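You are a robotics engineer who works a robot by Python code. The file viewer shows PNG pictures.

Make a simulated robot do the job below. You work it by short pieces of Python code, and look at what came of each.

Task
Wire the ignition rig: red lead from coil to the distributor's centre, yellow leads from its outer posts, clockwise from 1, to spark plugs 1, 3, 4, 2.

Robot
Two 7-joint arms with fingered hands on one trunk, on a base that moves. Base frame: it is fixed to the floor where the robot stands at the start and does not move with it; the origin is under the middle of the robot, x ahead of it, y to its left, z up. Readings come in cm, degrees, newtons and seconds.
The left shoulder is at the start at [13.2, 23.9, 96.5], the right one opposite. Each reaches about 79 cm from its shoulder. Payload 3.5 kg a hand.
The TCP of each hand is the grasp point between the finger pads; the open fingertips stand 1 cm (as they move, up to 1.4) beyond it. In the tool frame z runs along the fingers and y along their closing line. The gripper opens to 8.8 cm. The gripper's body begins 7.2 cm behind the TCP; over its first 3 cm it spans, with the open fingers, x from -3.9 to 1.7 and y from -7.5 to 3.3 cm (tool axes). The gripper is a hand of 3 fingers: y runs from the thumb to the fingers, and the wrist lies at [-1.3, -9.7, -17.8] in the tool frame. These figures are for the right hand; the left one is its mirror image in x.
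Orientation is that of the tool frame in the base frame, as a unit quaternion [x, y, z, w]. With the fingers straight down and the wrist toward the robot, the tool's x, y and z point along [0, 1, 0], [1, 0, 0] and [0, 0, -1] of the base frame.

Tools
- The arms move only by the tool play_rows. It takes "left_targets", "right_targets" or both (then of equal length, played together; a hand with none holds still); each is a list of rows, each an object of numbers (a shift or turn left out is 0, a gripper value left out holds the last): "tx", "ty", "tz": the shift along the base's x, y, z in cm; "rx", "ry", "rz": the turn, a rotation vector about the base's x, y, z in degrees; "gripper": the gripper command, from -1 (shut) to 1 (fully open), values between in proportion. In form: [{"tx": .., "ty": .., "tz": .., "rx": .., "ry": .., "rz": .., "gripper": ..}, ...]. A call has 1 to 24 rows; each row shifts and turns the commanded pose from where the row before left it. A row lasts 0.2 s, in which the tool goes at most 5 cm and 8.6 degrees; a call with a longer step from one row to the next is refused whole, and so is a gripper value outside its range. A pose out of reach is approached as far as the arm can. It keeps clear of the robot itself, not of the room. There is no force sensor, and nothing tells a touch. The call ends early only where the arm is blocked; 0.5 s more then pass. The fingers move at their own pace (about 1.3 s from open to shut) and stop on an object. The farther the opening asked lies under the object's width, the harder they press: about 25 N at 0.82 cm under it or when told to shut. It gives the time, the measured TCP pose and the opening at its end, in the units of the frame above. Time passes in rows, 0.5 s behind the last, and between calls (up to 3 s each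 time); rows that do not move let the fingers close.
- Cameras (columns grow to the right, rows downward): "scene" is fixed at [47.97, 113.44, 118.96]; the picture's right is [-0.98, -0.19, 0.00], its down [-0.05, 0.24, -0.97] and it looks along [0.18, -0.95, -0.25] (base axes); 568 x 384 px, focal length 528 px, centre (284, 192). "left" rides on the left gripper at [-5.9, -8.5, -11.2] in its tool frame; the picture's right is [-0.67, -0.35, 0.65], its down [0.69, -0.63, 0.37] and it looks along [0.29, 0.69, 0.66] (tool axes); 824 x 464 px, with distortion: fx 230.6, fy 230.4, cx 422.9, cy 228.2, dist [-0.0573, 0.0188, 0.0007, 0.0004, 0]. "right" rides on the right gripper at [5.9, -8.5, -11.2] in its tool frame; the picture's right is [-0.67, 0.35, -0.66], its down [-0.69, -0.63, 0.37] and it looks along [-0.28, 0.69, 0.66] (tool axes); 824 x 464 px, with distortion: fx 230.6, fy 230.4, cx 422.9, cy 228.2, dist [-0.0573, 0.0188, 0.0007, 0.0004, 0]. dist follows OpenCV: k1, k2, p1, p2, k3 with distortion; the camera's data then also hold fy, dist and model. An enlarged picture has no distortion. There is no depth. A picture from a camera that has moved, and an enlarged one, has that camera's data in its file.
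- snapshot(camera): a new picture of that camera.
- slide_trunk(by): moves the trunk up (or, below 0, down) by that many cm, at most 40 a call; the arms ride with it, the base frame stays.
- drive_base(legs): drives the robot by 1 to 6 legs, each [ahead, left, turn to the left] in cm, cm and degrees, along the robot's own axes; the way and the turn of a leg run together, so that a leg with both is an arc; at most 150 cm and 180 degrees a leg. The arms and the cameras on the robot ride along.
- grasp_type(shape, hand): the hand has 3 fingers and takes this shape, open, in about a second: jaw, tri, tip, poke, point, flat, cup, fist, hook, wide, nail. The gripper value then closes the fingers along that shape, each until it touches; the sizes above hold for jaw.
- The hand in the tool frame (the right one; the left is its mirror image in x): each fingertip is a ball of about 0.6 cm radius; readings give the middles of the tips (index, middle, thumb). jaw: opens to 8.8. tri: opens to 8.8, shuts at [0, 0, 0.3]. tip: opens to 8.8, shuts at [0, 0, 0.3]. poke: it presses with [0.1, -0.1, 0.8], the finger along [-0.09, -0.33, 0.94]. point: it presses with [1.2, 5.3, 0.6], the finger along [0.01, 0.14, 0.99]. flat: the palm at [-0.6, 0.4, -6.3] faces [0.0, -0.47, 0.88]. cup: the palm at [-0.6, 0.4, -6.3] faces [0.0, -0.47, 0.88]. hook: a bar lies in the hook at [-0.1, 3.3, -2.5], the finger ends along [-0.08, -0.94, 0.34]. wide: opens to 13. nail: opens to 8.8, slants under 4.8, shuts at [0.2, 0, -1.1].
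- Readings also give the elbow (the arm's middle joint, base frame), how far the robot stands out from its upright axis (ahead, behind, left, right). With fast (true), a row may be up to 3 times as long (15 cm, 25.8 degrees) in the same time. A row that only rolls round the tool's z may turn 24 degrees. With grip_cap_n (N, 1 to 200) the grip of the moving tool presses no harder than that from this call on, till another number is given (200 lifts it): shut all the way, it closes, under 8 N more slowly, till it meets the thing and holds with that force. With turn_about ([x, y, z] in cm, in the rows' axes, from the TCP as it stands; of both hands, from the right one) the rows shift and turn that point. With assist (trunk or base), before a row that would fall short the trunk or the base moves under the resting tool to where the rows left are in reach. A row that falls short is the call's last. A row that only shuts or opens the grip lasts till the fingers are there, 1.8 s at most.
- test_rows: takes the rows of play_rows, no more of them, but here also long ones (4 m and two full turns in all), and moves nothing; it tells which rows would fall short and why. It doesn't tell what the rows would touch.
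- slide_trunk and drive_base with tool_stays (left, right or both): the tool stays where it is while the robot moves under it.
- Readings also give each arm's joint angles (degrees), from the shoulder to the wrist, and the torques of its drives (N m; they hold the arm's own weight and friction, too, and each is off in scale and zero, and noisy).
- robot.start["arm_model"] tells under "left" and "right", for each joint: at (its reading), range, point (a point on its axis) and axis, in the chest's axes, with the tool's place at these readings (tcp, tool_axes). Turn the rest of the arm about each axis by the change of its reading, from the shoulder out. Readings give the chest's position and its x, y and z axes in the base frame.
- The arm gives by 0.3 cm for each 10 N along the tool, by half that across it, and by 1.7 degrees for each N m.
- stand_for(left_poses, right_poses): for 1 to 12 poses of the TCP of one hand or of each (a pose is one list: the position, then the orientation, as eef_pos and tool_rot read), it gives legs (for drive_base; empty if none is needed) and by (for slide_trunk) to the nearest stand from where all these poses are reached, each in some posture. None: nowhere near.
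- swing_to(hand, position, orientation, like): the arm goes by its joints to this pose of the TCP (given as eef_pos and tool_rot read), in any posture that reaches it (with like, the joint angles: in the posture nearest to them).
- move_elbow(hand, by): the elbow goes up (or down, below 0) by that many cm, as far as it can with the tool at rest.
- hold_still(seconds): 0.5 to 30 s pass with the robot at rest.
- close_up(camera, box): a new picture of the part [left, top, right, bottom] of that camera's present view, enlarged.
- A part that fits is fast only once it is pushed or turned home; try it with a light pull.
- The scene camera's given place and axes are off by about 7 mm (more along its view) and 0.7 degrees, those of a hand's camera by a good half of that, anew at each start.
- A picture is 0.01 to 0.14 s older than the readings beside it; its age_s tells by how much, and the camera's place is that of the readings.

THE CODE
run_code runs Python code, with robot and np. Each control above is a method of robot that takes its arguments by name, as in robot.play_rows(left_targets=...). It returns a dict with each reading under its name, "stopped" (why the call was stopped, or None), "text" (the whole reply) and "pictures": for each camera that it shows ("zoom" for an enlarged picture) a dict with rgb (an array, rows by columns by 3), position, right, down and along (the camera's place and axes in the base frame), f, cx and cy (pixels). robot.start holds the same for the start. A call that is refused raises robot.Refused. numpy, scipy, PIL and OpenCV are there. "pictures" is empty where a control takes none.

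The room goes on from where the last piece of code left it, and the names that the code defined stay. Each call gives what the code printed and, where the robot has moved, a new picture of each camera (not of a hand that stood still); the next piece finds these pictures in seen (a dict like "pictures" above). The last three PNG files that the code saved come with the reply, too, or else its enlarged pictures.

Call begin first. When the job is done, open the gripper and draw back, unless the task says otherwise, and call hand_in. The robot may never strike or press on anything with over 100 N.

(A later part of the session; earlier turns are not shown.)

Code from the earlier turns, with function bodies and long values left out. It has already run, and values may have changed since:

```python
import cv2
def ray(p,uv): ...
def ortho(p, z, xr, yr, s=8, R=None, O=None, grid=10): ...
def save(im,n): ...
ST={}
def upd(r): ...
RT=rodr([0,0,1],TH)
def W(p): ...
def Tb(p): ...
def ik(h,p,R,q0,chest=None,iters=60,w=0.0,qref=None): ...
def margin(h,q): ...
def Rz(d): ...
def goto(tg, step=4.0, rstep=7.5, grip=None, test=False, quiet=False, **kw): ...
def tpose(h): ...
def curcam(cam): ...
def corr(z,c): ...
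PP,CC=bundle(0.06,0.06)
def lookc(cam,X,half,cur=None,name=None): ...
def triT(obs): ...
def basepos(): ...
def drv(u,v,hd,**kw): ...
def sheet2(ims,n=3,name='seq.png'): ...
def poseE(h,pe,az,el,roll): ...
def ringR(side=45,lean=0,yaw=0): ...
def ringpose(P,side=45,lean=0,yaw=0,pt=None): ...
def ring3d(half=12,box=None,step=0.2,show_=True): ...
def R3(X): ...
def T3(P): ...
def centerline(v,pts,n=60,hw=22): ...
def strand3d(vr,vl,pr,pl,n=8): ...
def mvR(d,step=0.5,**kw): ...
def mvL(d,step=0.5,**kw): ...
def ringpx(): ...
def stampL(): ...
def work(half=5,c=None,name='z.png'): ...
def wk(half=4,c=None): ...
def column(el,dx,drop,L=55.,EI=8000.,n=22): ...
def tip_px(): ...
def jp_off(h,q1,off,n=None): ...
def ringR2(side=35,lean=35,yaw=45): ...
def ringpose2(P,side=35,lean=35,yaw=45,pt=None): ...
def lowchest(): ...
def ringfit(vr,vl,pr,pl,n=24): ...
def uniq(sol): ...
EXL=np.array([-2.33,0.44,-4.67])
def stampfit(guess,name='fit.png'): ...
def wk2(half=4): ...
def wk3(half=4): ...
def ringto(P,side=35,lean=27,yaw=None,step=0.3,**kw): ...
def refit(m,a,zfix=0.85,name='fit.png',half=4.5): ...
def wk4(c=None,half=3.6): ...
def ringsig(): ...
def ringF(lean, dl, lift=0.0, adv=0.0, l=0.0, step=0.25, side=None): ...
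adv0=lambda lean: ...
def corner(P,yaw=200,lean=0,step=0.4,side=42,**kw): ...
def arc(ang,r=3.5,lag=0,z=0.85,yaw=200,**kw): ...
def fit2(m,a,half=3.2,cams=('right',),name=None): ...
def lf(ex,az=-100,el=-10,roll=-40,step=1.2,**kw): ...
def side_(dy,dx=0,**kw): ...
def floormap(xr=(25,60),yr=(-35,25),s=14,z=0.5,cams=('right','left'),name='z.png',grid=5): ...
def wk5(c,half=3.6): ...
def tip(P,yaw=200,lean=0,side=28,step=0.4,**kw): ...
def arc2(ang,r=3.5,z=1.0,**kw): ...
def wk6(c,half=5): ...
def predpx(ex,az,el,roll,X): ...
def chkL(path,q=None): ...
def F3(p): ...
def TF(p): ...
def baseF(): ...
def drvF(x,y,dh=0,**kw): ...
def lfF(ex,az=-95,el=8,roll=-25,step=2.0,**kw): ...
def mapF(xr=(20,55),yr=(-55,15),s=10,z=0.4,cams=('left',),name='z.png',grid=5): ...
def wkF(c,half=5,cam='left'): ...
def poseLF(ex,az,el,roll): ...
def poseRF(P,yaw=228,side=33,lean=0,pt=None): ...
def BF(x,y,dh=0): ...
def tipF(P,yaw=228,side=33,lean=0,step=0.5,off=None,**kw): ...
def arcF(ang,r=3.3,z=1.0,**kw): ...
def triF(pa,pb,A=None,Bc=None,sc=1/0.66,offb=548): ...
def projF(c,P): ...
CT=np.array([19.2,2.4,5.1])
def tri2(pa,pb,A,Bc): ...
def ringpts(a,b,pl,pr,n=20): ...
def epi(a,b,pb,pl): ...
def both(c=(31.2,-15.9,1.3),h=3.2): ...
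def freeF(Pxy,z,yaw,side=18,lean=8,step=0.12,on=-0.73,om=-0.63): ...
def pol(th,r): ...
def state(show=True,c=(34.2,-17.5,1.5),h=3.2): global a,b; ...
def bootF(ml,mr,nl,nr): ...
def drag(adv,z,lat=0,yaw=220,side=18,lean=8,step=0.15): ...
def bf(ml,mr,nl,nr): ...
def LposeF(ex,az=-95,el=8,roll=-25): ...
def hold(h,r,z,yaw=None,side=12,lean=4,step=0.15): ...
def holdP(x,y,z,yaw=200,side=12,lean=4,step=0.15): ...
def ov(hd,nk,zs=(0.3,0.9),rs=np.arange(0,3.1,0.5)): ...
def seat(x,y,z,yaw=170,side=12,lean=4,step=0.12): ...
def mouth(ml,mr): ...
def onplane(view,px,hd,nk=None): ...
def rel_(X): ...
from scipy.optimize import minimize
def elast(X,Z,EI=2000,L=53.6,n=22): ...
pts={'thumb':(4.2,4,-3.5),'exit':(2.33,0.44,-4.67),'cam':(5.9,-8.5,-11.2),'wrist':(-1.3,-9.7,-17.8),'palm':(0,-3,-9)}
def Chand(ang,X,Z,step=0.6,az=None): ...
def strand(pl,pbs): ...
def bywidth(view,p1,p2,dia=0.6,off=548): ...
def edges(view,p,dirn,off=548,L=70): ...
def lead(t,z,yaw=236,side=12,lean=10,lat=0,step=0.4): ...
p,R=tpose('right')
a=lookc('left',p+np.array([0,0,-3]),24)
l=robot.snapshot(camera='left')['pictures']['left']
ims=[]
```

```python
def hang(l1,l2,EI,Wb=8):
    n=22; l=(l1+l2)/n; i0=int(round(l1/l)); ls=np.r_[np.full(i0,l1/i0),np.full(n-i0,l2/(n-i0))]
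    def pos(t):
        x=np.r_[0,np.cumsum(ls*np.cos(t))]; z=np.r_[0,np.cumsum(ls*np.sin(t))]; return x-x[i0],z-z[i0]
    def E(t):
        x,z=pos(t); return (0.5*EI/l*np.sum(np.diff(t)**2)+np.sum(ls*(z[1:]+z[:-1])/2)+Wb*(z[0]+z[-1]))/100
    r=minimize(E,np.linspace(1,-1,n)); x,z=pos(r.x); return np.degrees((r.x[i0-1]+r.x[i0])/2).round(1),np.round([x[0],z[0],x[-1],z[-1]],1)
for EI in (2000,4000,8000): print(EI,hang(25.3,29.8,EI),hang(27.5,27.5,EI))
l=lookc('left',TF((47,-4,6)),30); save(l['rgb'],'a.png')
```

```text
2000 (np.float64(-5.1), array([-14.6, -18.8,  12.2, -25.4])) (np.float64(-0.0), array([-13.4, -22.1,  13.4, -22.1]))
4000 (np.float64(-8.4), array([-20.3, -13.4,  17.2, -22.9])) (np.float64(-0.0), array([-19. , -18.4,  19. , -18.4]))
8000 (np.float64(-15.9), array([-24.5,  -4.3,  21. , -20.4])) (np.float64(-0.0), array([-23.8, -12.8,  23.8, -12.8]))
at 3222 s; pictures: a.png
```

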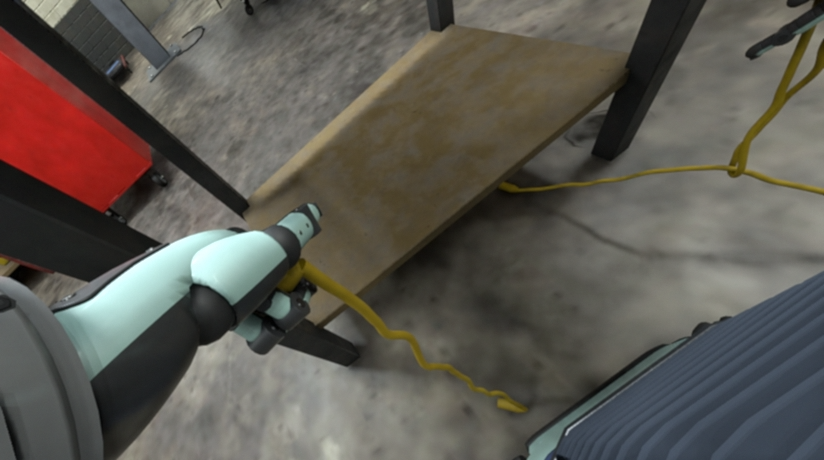

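```python
ims=[]
holdP(54.5,0.5,20,yaw=248,lean=2,step=0.8)
l=lookc('left',TF((54,2,14)),30); ims.append(cv2.resize(l['rgb'],None,fx=0.66,fy=0.66,interpolation=cv2.INTER_AREA))
holdP(55,-1.5,28,yaw=250,lean=0,step=0.8)
l=lookc('left',TF((54,2,18)),30); ims.append(cv2.resize(l['rgb'],None,fx=0.66,fy=0.66,interpolation=cv2.INTER_AREA)); sheet2(ims,2)
```

```text
[54.44  0.56] 19.95 [ 10.  70. -46. 114. -23. -63.  55.] None
[55.01 -1.24] 28.07 [  0.  88. -38. 128. -20. -65.  64.] None
at 3228 s; pictures: scene, right, seq.png
```

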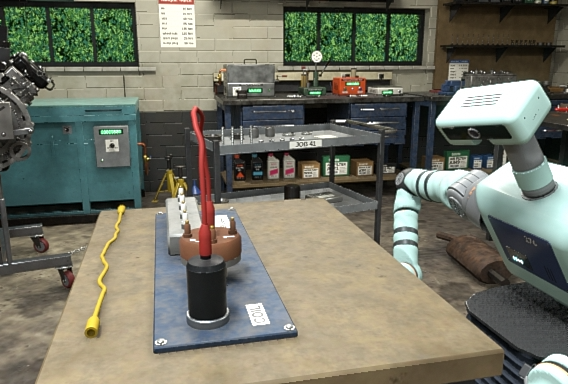

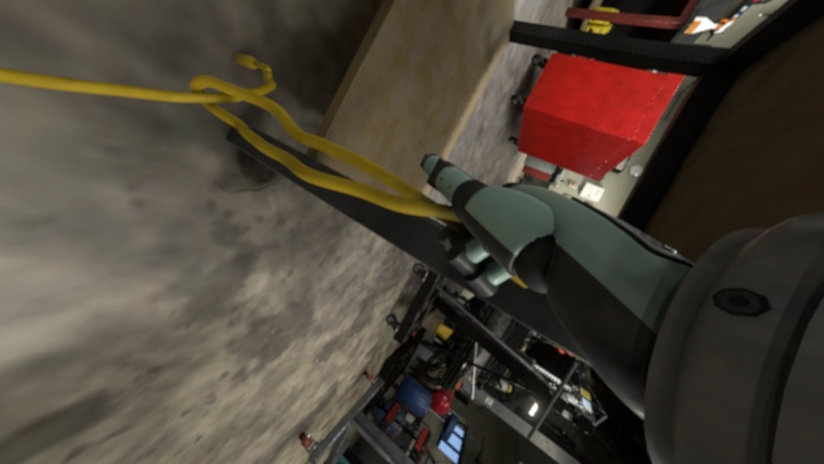

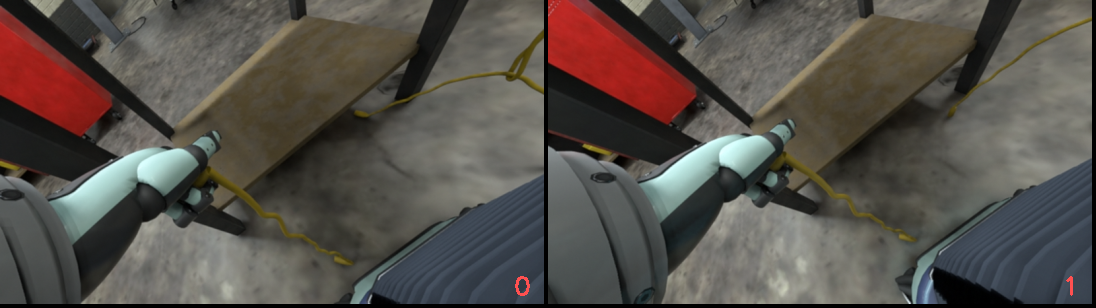

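```python
r=robot.slide_trunk(by=10); upd(r); print(r['stopped'],ST['chest position'])
for h in ('left','right'): print(h,np.round(tpose(h)[0],1),np.round(ST[h+'_joint angles']))
drv(-20,-2.6,1.2)
l=robot.snapshot(camera='left')['pictures']['left']; rr=robot.snapshot(camera='right')['pictures']['right']
save(np.vstack([l['rgb'],rr['rgb']]),'a.png')
```

```text
None [6.52, 0.06, 100.82]
left [33.9 14.2 57.7] [ -2.  21. -17. 131.  37. -88.  53.]
right [ 39.5 -45.4  56.4] [-10.  61. -19. 116. -11. -45.  21.]
base [-20.4  -2.6   1.5] None
at 3235 s; pictures: scene, right, left, a.png
```

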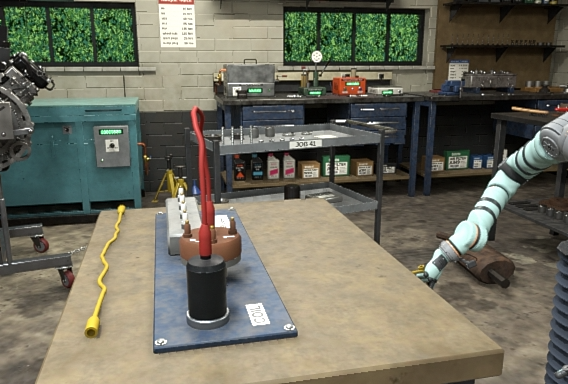

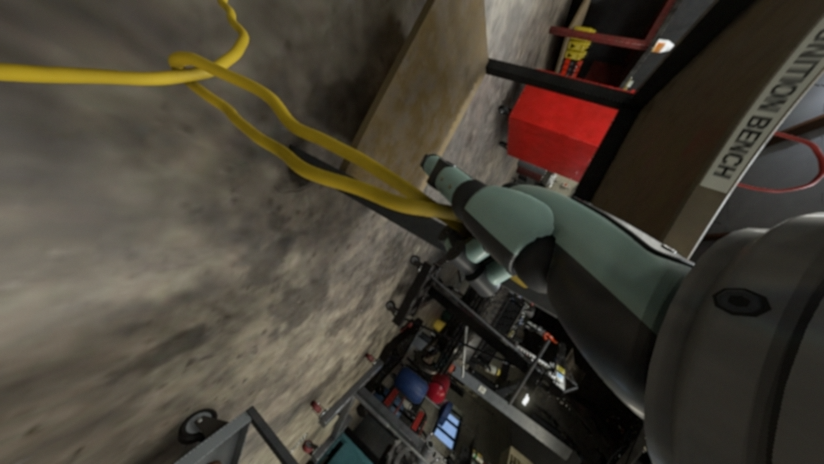

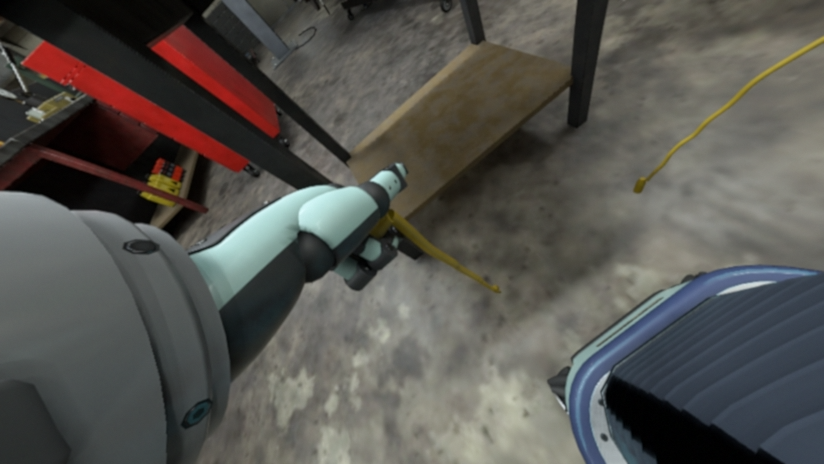

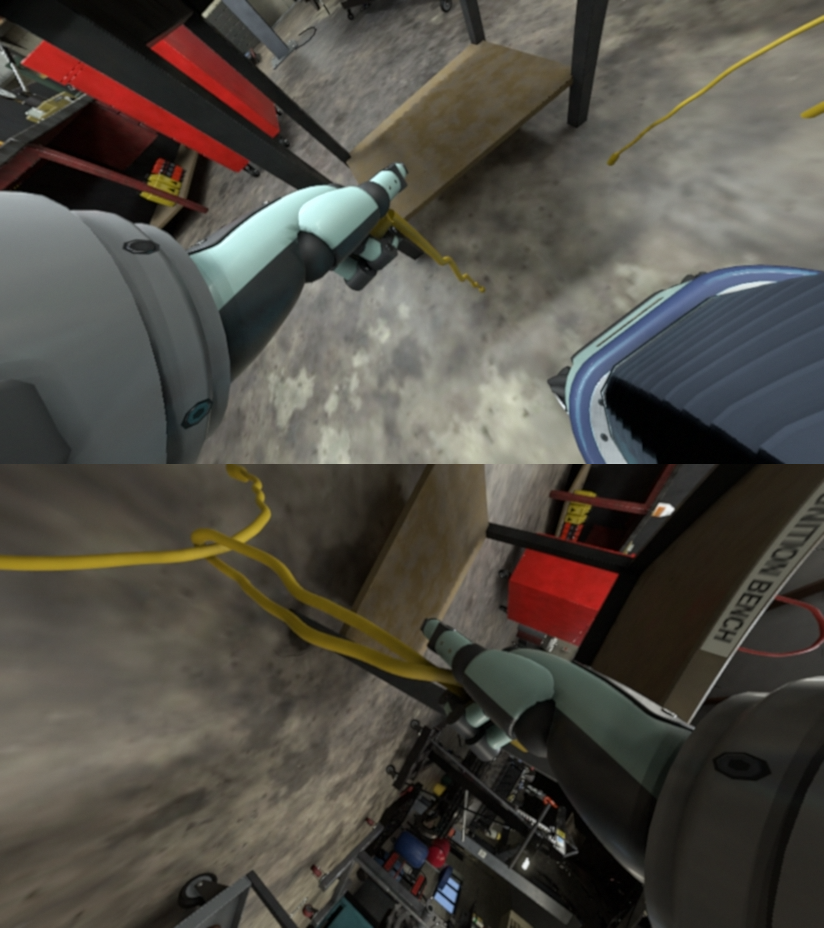

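```python
r=robot.slide_trunk(by=34); upd(r); print(r['stopped'],ST['chest position'],ST['trunk travel left (down, up)'])
for h in ('left','right'): print(h,np.round(tpose(h)[0],1),np.round(ST[h+'_joint angles']))
```

```text
None [-19.99, -11.82, 136.51] [-44.0, 1.5]
left [14.7 14.3 91.7] [ -2.  18. -20. 110.  41. -84.  49.]
right [ 20.3 -45.4  90.3] [ -7.  48. -24.  97.   2. -39.  -3.]
at 3243 s; pictures: scene, right, left
```

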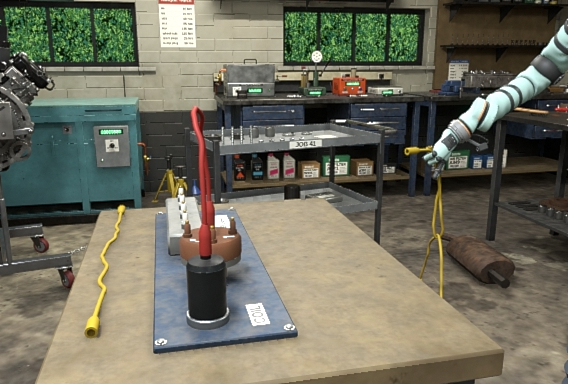

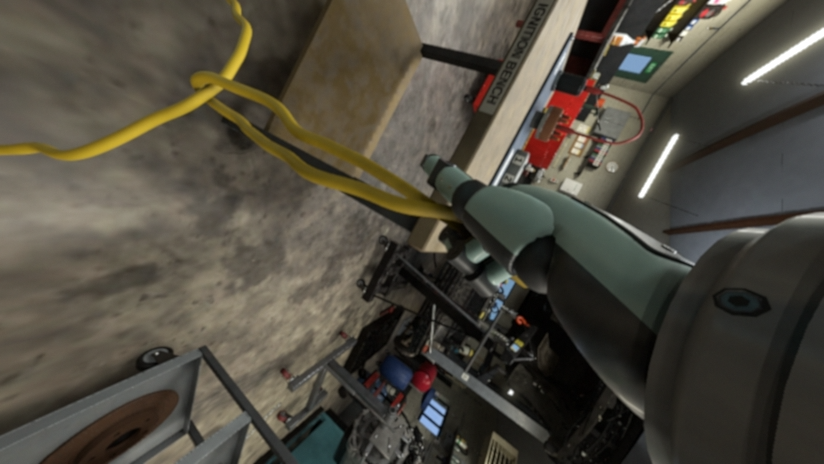

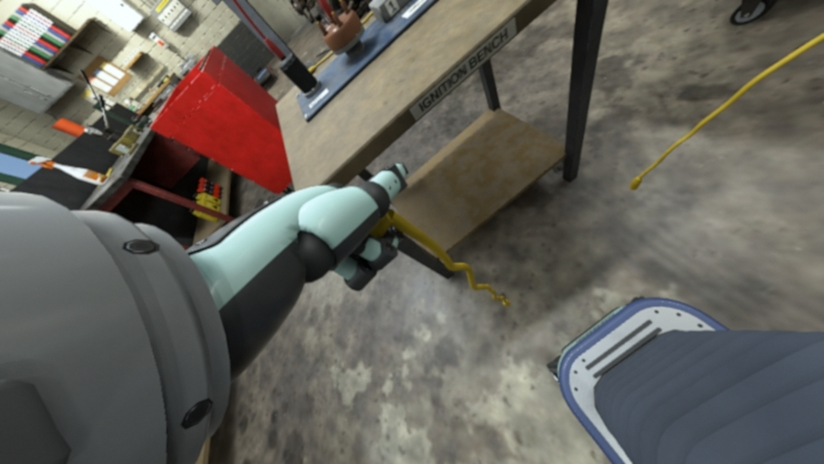

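```python
def ringT(P,yaw,side=12,lean=2):
    R=ringR2(side,lean,yaw); return np.array(P,float)-R@CT,R
def chain(h,poses,q0=None,w=0.3):
    q=ST[h+'_joint angles'] if q0 is None else q0
    for p,R in poses:
        q,e,pts_=ik(h,W(p),RT@R,q,w=w); print(np.round(p),q.round().astype(int).tolist(),round(e,1),'m',round(margin(h,q)))
    return q
p,R=tpose('right'); print(p+R@CT)
for yaw in (225,250,270):
    print('yaw',yaw)
    chain('right',[ringT(P,y) for P,y in [((20,-40,80),225),((24,-35,92),(225+yaw)/2),((28,-25,104),yaw),((30,-18,114),yaw),((30,-12,100),yaw),((30,-12,86),yaw)]])
p,R=tpose('left'); print('left',p+R@EXL)
def leftT(ex,az,el,roll):
    p,R=poseE('left',[0,0,0],0,el,roll); M=Rz(az); return np.array(ex,float)+M@p,M@R
for az,roll in [(-100,-32),(-90,-70),(-90,-90)]:
    print(az,roll); chain('left',[leftT(ex,-100+(az+100)*f,12,-32+(roll+32)*f) for ex,f in [((20,22,105),0.3),((25,26,120),0.6),((30,26,135),1),((32,24,144),1)]])
```

```text
[ 13.69 -41.33  71.86]
yaw 225
[ 27. -43.  98.] [8, 55, -30, 101, 22, -55, -4] 0.0 m 43
[ 31. -38. 110.] [27, 62, -35, 111, 43, -77, 6] 0.0 m 33
[ 35. -28. 122.] [70, 64, -67, 110, 65, -89, 26] 0.0 m 34
[ 37. -21. 132.] [94, 56, -77, 100, 82, -94, 29] 0.0 m 44
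[ 37. -15. 118.] [79, 41, -77, 95, 63, -95, 39] 0.0 m 49
[ 37. -15. 104.] [54, 29, -65, 83, 36, -87, 29] 0.0 m 52
yaw 250
[ 27. -43.  98.] [8, 55, -30, 101, 22, -55, -4] 0.0 m 43
[ 32. -37. 110.] [26, 65, -35, 111, 46, -63, -10] 0.0 m 33
[ 36. -25. 122.] [57, 63, -50, 110, 66, -71, -10] 0.0 m 34
[ 38. -18. 132.] [83, 58, -62, 102, 80, -78, -3] 0.0 m 42
[ 38. -12. 118.] [68, 42, -64, 98, 56, -76, 4] 0.0 m 46
[ 38. -12. 104.] [49, 31, -59, 86, 33, -64, -4] 0.0 m 54
yaw 270
[ 27. -43.  98.] [8, 55, -30, 101, 22, -55, -4] 0.0 m 43
[ 32. -35. 110.] [27, 68, -38, 110, 50, -53, -22] 0.0 m 34
[ 36. -22. 122.] [55, 65, -48, 108, 80, -58, -41] 0.0 m 36
[ 38. -15. 132.] [75, 57, -52, 100, 89, -70, -32] 0.0 m 44
[ 38.  -9. 118.] [62, 43, -56, 98, 63, -63, -26] 0.0 m 46
[ 38.  -9. 104.] [46, 33, -55, 86, 46, -50, -36] 0.0 m 56
left [15.86 12.92 96.61]
-100 -32
[ 19.  24. 100.] [16, 56, -31, 110, 72, -71, 50] 0.0 m 34
[ 24.  28. 115.] [40, 75, -38, 108, 100, -73, 50] 0.0 m 36
[ 29.  28. 130.] [66, 74, -44, 93, 120, -93, 53] 0.0 m 44
[ 31.  26. 139.] [84, 69, -49, 80, 129, -104, 57] 0.0 m 35
-90 -70
[ 20.  23. 100.] [4, 45, -19, 114, 56, -67, 47] 0.0 m 30
[ 26.  27. 115.] [16, 63, -16, 119, 64, -66, 62] 0.0 m 25
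[ 32.  27. 130.] [35, 68, -17, 118, 62, -71, 75] 0.0 m 26
[ 34.  25. 139.] [60, 75, -33, 111, 74, -73, 80] 0.0 m 33
-90 -90
[ 20.  23. 100.] [0, 41, -16, 115, 49, -62, 43] 0.0 m 29
[ 27.  27. 115.] [8, 49, -6, 122, 49, -62, 54] 0.0 m 22
[ 33.  28. 131.] [23, 41, 0, 122, 34, -65, 59] 0.0 m 22
[ 35.  26. 140.] [40, 47, -4, 117, 43, -78, 68] 0.0 m 27
at 3243 s; pictures: none, as the robot has not moved
```

```python
goto({'right':ringT((20,-38,84),228),'left':leftT((14,24,102),-98,12,-38)},step=1.6,rstep=2.5)
goto({'right':ringT((26,-30,99),245),'left':leftT((12,36,110),-95,12,-45)},step=1.6,rstep=2.5)
goto({'right':ringT((31,-16,115),262)},step=1.6,rstep=2.5)
```

```text
right at [ 27.41 -41.02 102.5 ] err [-0.05  0.06  0.19] rot err 0.23 q [  8.  56. -26. 109.  29. -62.  -7.] elb [-11. -51. 119.] w 0.0
left at [13.58 25.27 97.07] err [ 0.09 -0.13  0.09] rot err 0.52 q [ -9.  36.  -7. 118.  61. -76.  34.] elb [-22.  39. 112.] w 0.0
right at [ 33.98 -30.73 117.07] err [-0.05  0.04 -0.24] rot err 0.49 q [ 34.  59. -30. 113.  59. -76. -17.] elb [ -2. -50. 125.] w 0.0
left at [ 11.9   37.42 105.  ] err [-0.09  0.11  0.07] rot err 0.27 q [-20.  49.  14. 120.  81. -70.  24.] elb [-27.  44. 118.] w 0.0
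right at [ 39.01 -14.54 133.38] err [ 0.11 -0.15  0.07] rot err 0.07 q [ 68.  43. -36.  97.  81. -91. -22.] elb [ 10. -40. 134.] w 0.0
at 3257 s; pictures: scene, right, left
```

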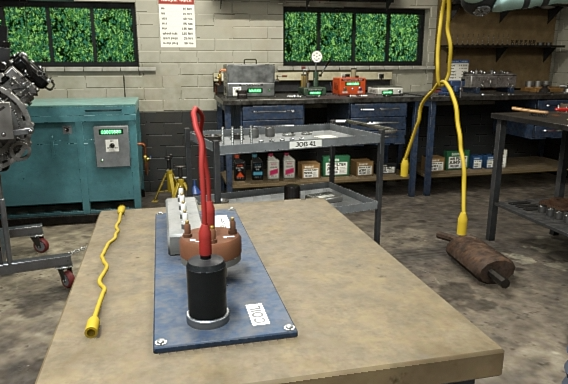

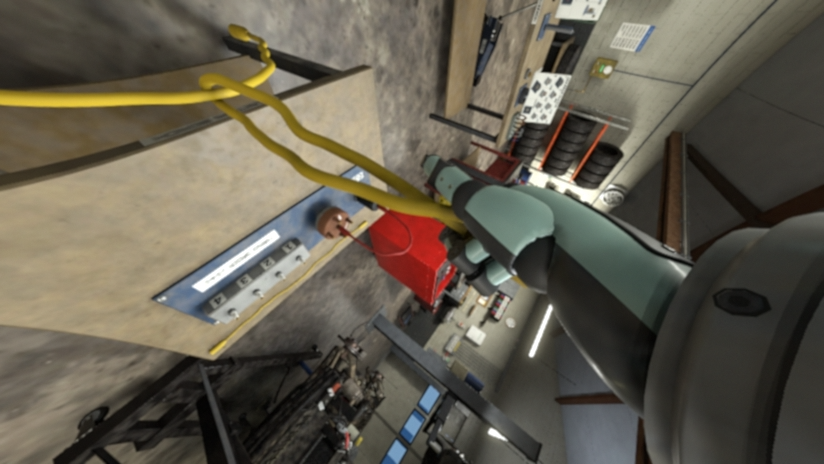

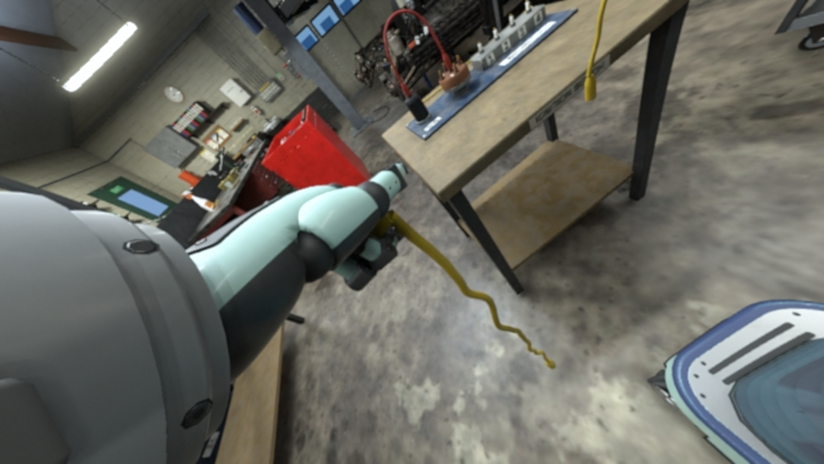

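```python
S=corr(curcam('scene'),CC['scene']); Lc=corr(curcam('left'),CC['left'])
X,e=triT([(S,np.array([463,234.])),(Lc,np.array([591,99.]))]); print(X,e)
o,d=ray(S,np.array([405,177.])); o1=Tb(o); d1=Tb(o+d)-o1
for v in (-28,-33,-38): print(np.round(o1+d1*(v-o1[1])/d1[1],1))
```

```text
[34.02 -0.58 86.37] [0.1 0.1]
[ 33.2 -28.   91.6]
[ 30.7 -33.   90.5]
[ 28.3 -38.   89.3]
at 3259 s; pictures: none, as the robot has not moved
```

```python
goto({'right':ringT((31,-14,117),266)},step=1.0,rstep=2.5,quiet=True)
drv(-5,-2.2,1.5); drv(9.5,-1.8,1.5)
r=robot.hold_still(seconds=1.5); upd(r)
p,R=tpose('right'); print(p+R@CT)
```

```text
base [-4.7 -2.2  1.4] None
base [ 9.7 -1.6  2. ] None
[ 61.06 -12.73 117.09]
at 3266 s; pictures: scene, right, left
```

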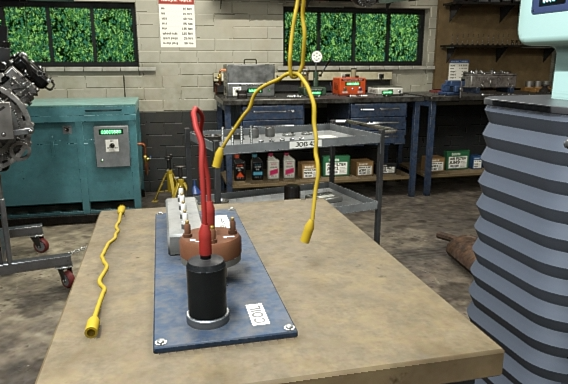

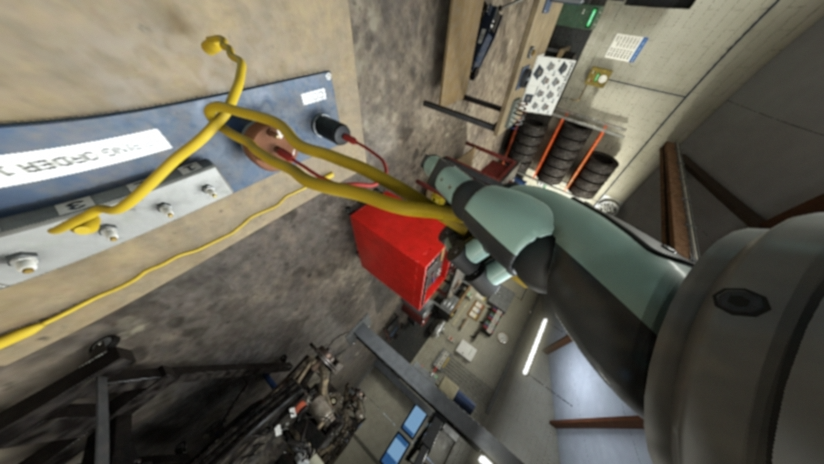

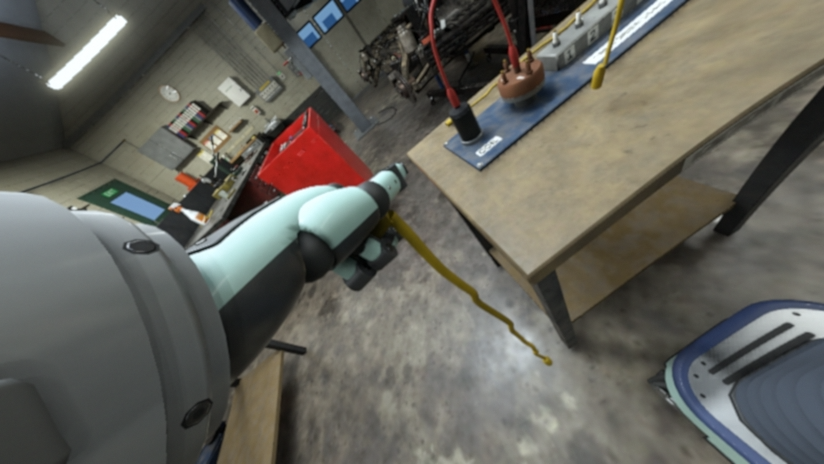

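```python
ims=[]
for i in range(6):
    r=robot.hold_still(seconds=0.7 if i else 3); upd(r)
    ims.append(robot.snapshot(camera='scene')['pictures']['scene']['rgb'][0:300,150:450])
sheet2(ims,3)
```

```text
at 3278 s; pictures: scene, seq.png
```

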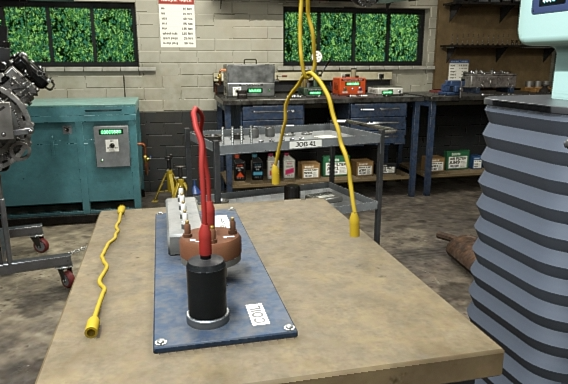

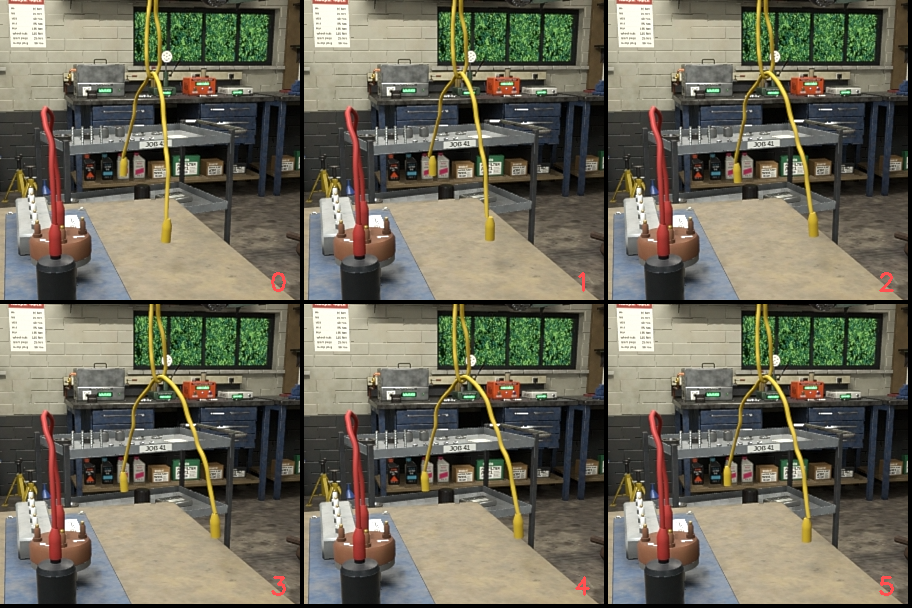

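```python
goto({'right':ringT((65,0,114.5),254)},step=0.8,rstep=2)
r=robot.hold_still(seconds=2); upd(r)
ims=[robot.snapshot(camera='scene')['pictures']['scene']['rgb'][0:340,130:470]]
goto({'right':ringT((65,0,109.5),254)},step=0.6,rstep=2,quiet=True)
ims.append(robot.snapshot(camera='scene')['pictures']['scene']['rgb'][0:340,130:470])
r=robot.hold_still(seconds=1.5); upd(r)
ims.append(robot.snapshot(camera='scene')['pictures']['scene']['rgb'][0:340,130:470]); sheet2(ims,3)
```

```text
right at [ 72.99   0.78 132.59] err [-0.06  0.29 -0.22] rot err 0.32 q [ 83.  20. -46.  70.  66. -89. -12.] elb [ 44. -24. 137.] w 0.0
at 3291 s; pictures: scene, right, seq.png
```

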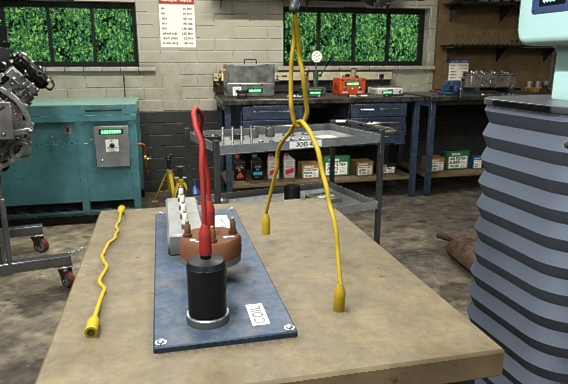

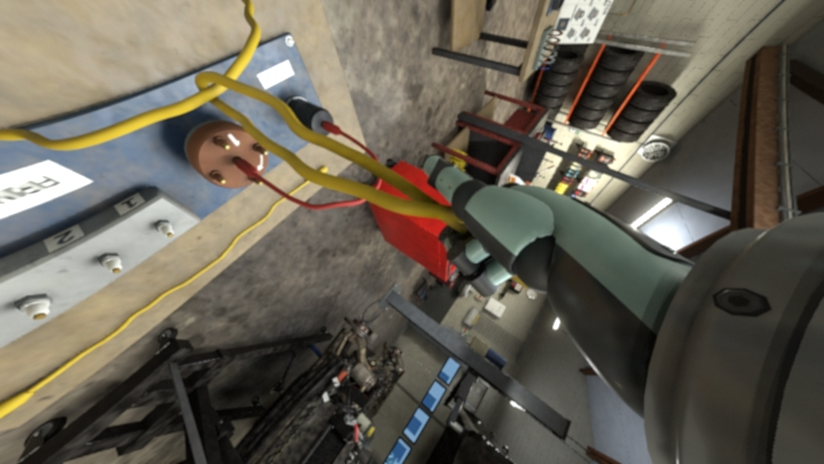

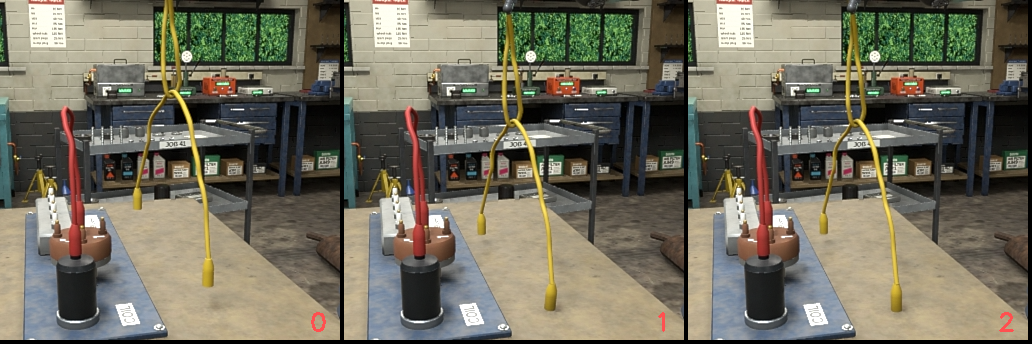

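```python
ims=[]
def sc(box=(130,0,470,384)): ims.append(robot.snapshot(camera='scene')['pictures']['scene']['rgb'][box[1]:box[3],box[0]:box[2]])
goto({'right':ringT((64.5,-8,108.5),254)},step=0.8,rstep=2,quiet=True); sc()
goto({'right':ringT((63,-10,102),256)},step=0.8,rstep=2,quiet=True); sc()
goto({'right':ringT((59,-9,95),260)},step=0.8,rstep=2,quiet=True); sc()
sheet2(ims,3)
```

```text
at 3301 s; pictures: scene, right, seq.png
```

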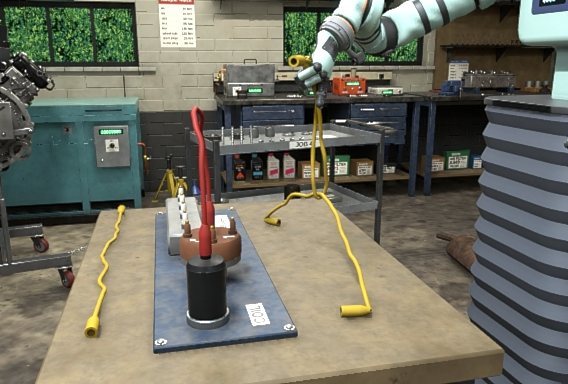

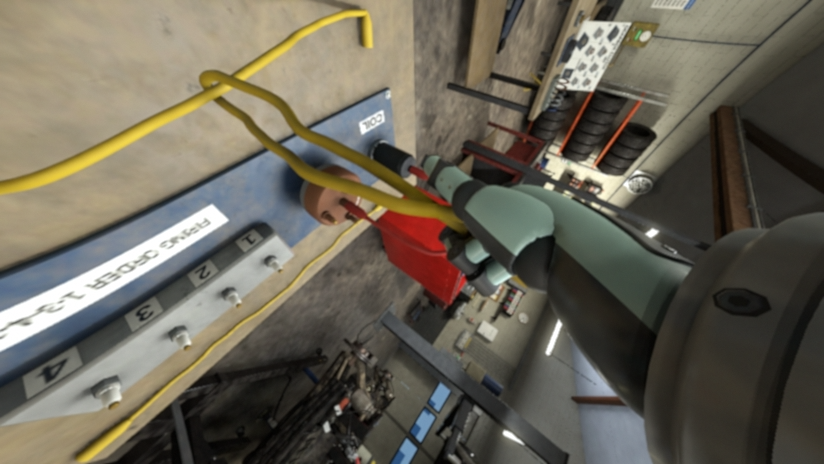

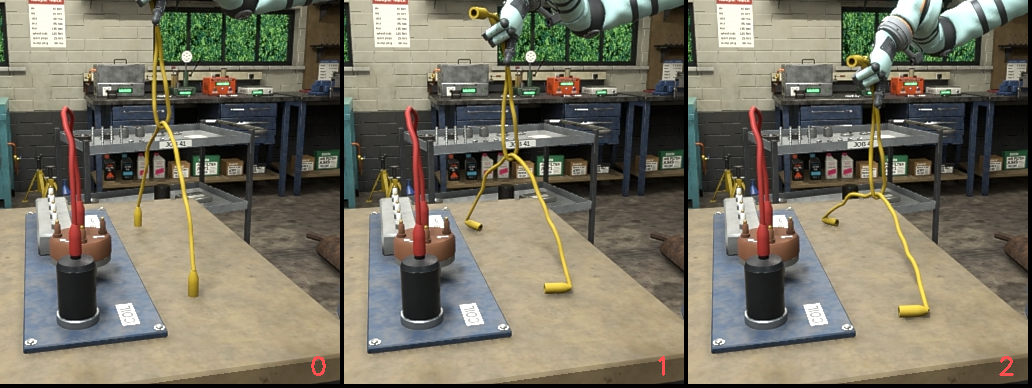

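```python
ims=[]
goto({'right':ringT((58,-9,89),262)},step=0.7,rstep=2,quiet=True); sc()
goto({'right':ringT((57,-9,83.8),262)},step=0.6,rstep=2); sc()
sheet2(ims,2)
```

```text
right at [ 64.96  -7.3  102.3 ] err [0.06 0.09 0.19] rot err 0.42 q [ 43.  30. -57.  91.  33. -58. -18.] elb [ 35. -35. 118.] w 0.0
at 3306 s; pictures: scene, right, seq.png
```

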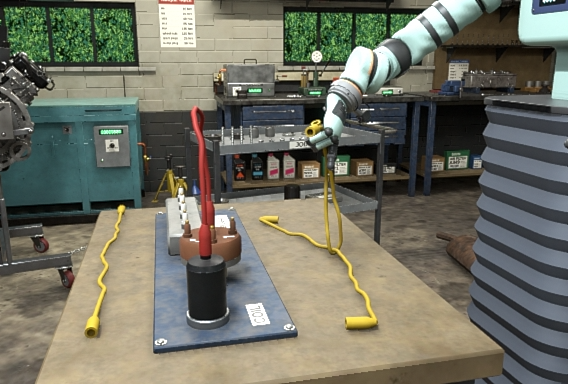

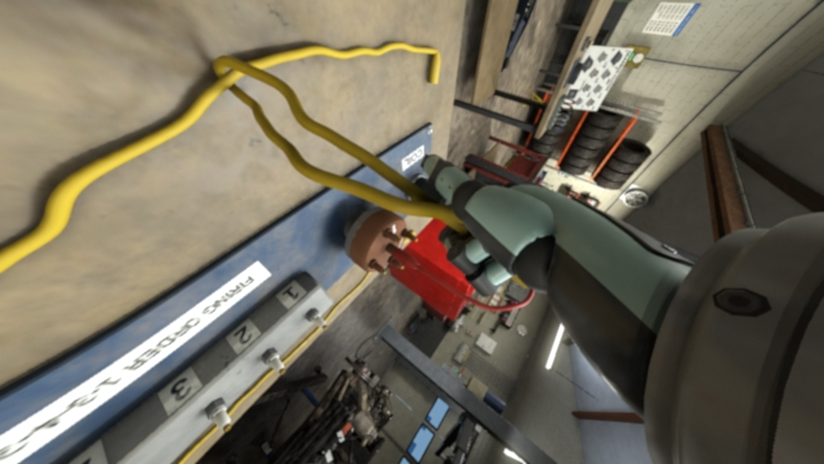

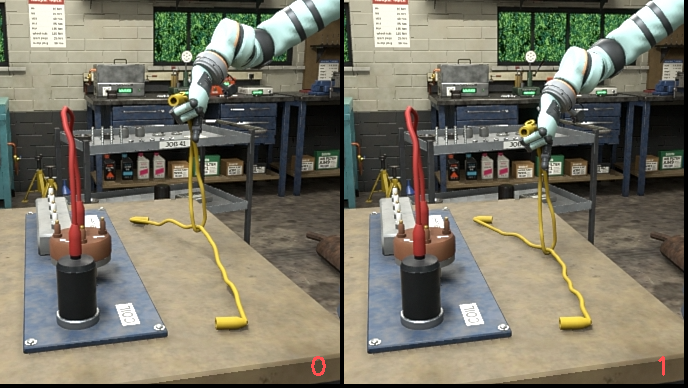

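```python
def mapT(cams=('scene',),ur=(44,106),vr=(-52,34),s=10,z=82.5,name='z.png',grid=5):
    o=[ortho(corr(curcam(c),CC[c]),z,ur,vr,s,R=RT,O=W([0,0,0]),grid=grid) for c in cams]; save(np.vstack(o),name)
mapT(('scene','right'),ur=(44,80))
```

```text
at 3306 s; pictures: z.png
```

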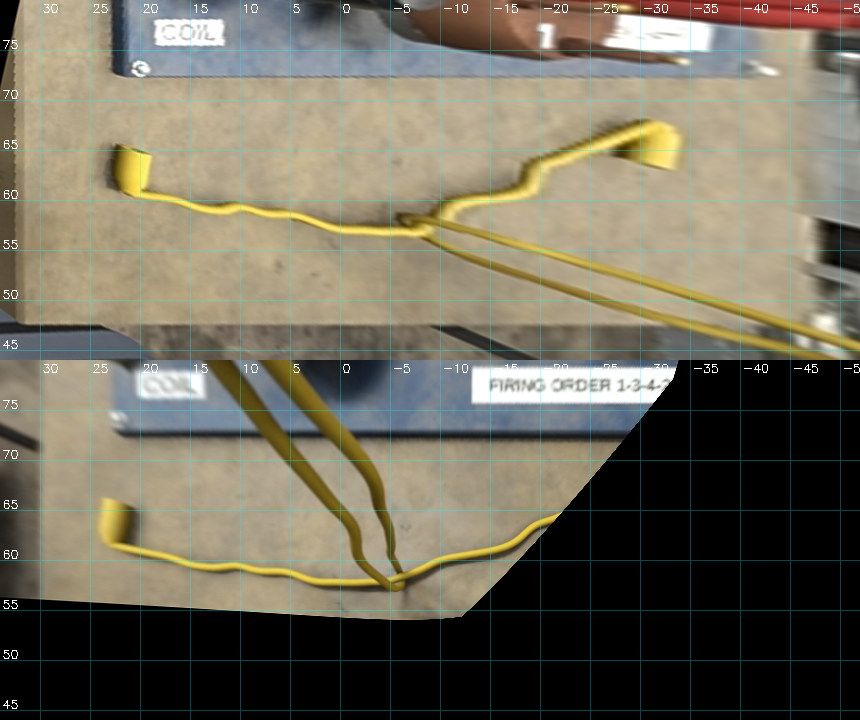

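```python
ims=[]
def ringB(P,yaw,side=12,lean=2):
    n=np.array([np.cos(np.radians(yaw)),np.sin(np.radians(yaw)),0]); m=np.array([-n[1],n[0],0])
    return ringT(np.array(P,float)+0.6*m,yaw,side,lean)
for P,yaw,lean in [((59.5,-11,83.6),275,-10),((61.5,-18,83.6),285,-14),((65,-24,83.6),290,-14),((67.5,-31,83.6),280,-14)]:
    goto({'right':ringB(P,yaw,12,lean)},step=0.6,rstep=2.5,quiet=True)
print(np.round(ST['right_joint angles']),ST['stopped'])
z=lookc('right',np.array([66,-28,83]),9); save(z['rgb'],'a.png')
```

```text
[ 59.  35. -68.  12. -40.  70.  -5.] None
at 3319 s; pictures: scene, right, a.png
```

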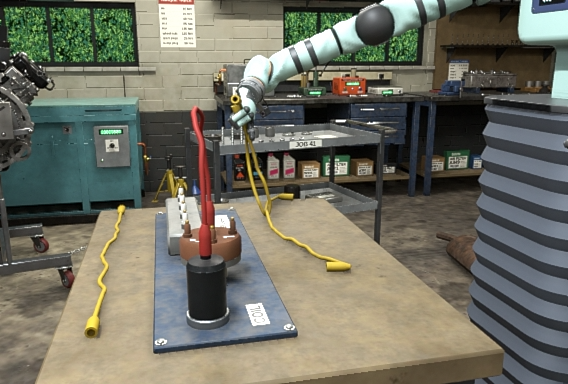

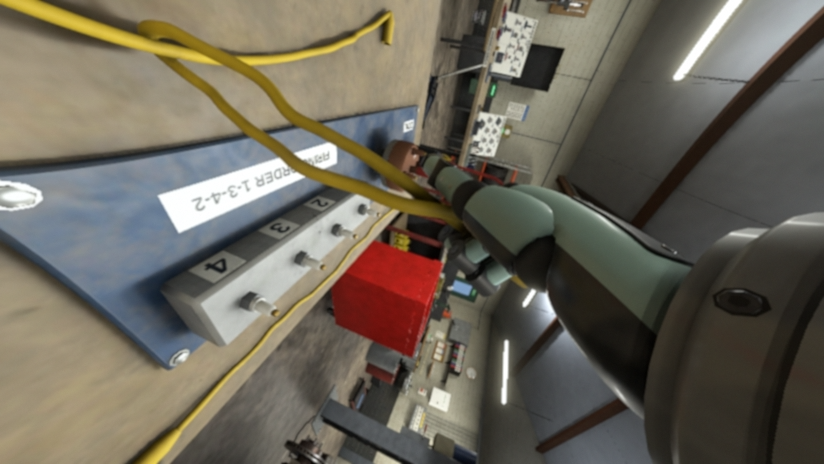

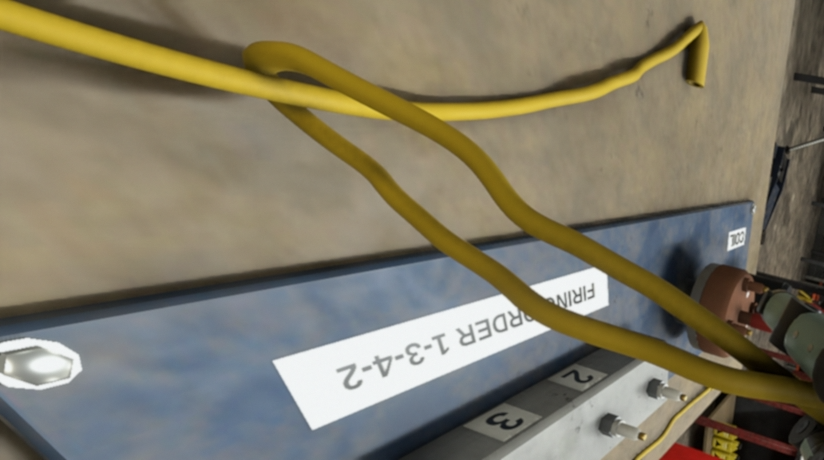

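```python
mapT(('scene','right'),ur=(44,80),vr=(-62,24))
z=lookc('scene',np.array([66,-42,85]),14); save(z['rgb'],'a.png')
p,R=tpose('right'); print(p,p+R@CT)
```

```text
[ 75.63 -32.1  102.85] [ 67.34 -31.05  84.67]
at 3319 s; pictures: z.png, a.png
```

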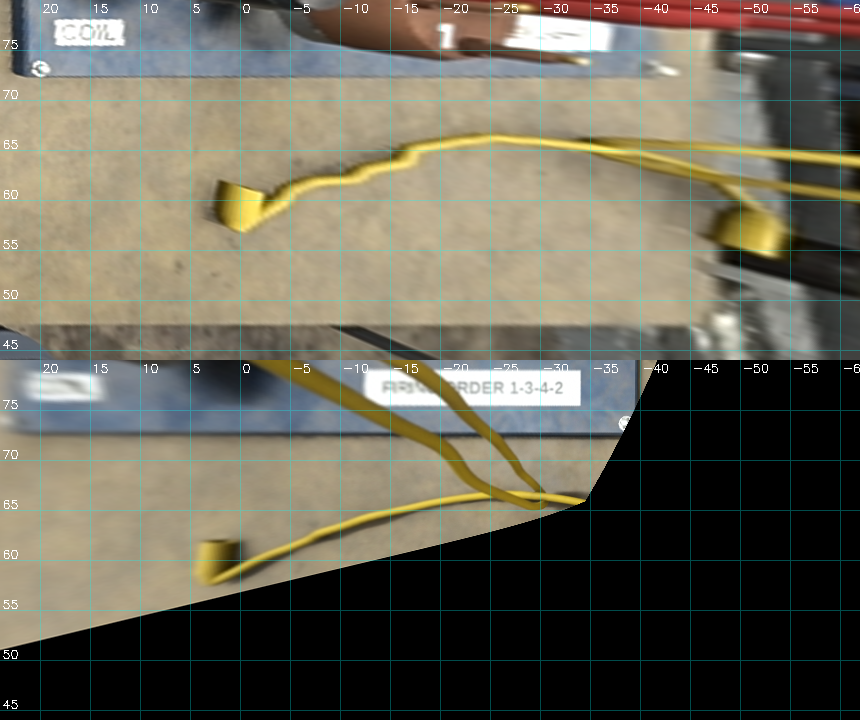

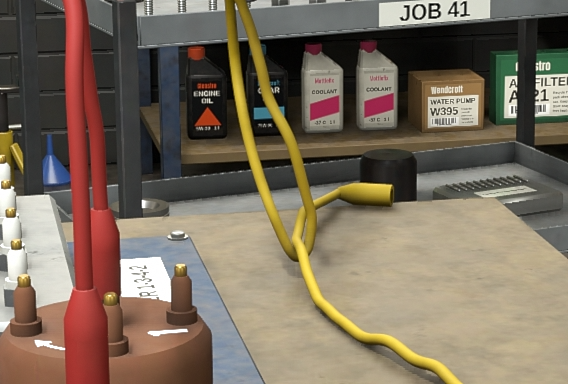

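```python
for P,yaw,lean in [((66,-25,84.5),280,-4),((64.5,-18,84.5),272,4),((64,-12,84.3),268,6)]:
    goto({'right':ringB(P,yaw,12,lean)},step=0.6,rstep=2.5,quiet=True)
print(np.round(ST['right_joint angles']),ST['stopped'])
r=robot.slide_trunk(by=-14,tool_stays='right'); upd(r); print(r['stopped'],ST['chest position'],np.round(ST['right_joint angles']))
p,R=tpose('right'); print(p,p+R@CT)
mapT(('scene','right'),ur=(44,80),vr=(-54,32))
```

```text
[  94.   22. -135.   70.    2.  -18.   63.] None
None [8.82, 2.06, 122.24] [ 122.   30. -142.   90.   10.  -16.   65.]
[ 72.46  -8.14 102.49] [ 64.88 -11.94  84.37]
at 3332 s; pictures: scene, right, left, z.png
```

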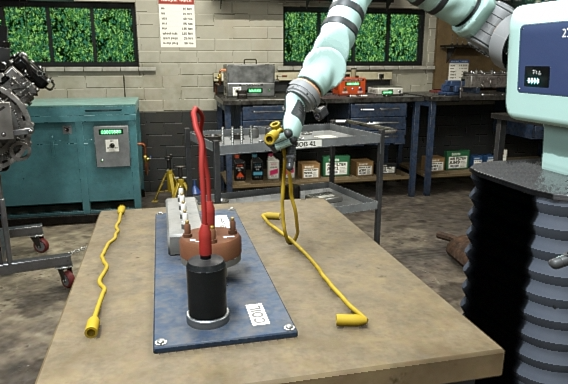

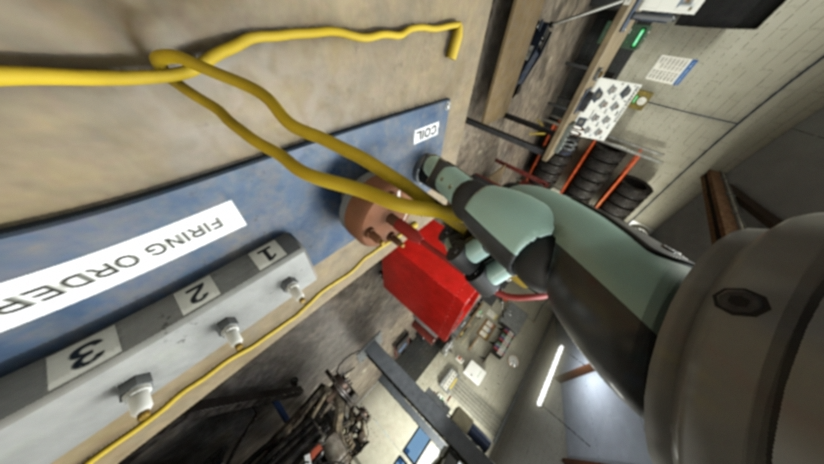

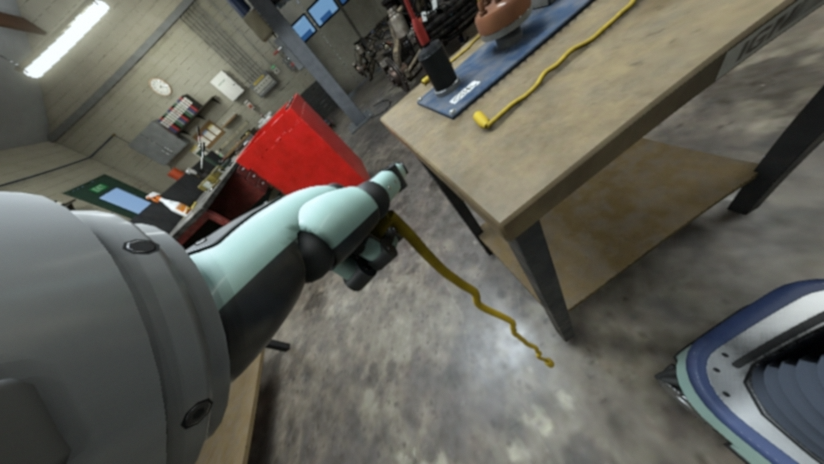

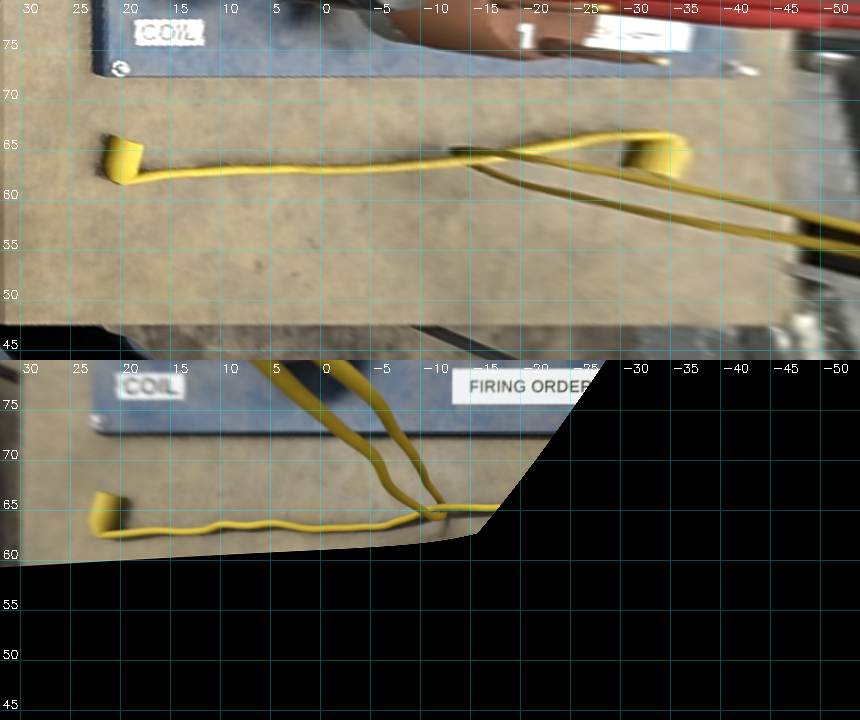

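```python
print(Tb(np.array(ST['right_elbow'])))
r=robot.move_elbow(hand='right',by=-18); upd(r); print(r['stopped'],np.round(ST['right_joint angles']),Tb(np.array(ST['right_elbow'])))
p,R=tpose('right'); print(p+R@CT)
p,R=tpose('left'); print(p+R@EXL,np.round(ST['left_joint angles']))
chain('left',[leftT(ex,az,el,roll) for ex,az,el,roll in [((46,38,96),-60,8,-45),((52,30,93),0,5,-50),((52,15,92),60,0,-55),((52,-5,91),85,0,-55),((52,-22,88),90,0,-55)]])
chain('left',[leftT(ex,az,el,roll) for ex,az,el,roll in [((46,38,96),-95,8,-45),((52,30,93),-95,5,-50),((52,15,92),-100,0,-55),((52,-5,91),-110,0,-55),((52,-22,88),-120,0,-55)]])
```

```text
[ 42.62 -24.42 137.78]
None [ 77.  45. -73.  91.  63. -54. -22.] [ 43.29 -36.72 119.92]
[ 64.78 -12.15  84.28]
[41.49 37.39 96.04] [-29.  74.   7. 122.  75. -40.  31.]
[45. 39. 91.] [-13, 51, 4, 129, 48, -85, 81] 0.0 m 15
[50. 30. 88.] [16, -18, 10, 107, -26, -117, 107] 0.0 m 5
[50. 13. 87.] [97, -22, 137, 58, -90, -120, 171] 5.6 m 1
[51. -7. 86.] [89, -20, 146, 13, -62, -144, 171] 29.9 m 1
[ 51. -24.  83.] [94, -19, 138, 15, -68, -125, 171] 33.1 m 1
[46. 40. 91.] [-13, 85, -10, 117, 69, -34, 40] 0.0 m 27
[52. 32. 88.] [6, 64, -23, 116, 47, -51, 55] 0.0 m 28
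[53. 17. 87.] [12, 38, -32, 121, 27, -72, 60] 0.0 m 23
[53. -3. 86.] [27, 14, -50, 105, 17, -80, 66] 0.0 m 37
[ 54. -20.  83.] [51, -4, -70, 70, 17, -65, 79] 0.0 m 19
at 3334 s; pictures: scene
```

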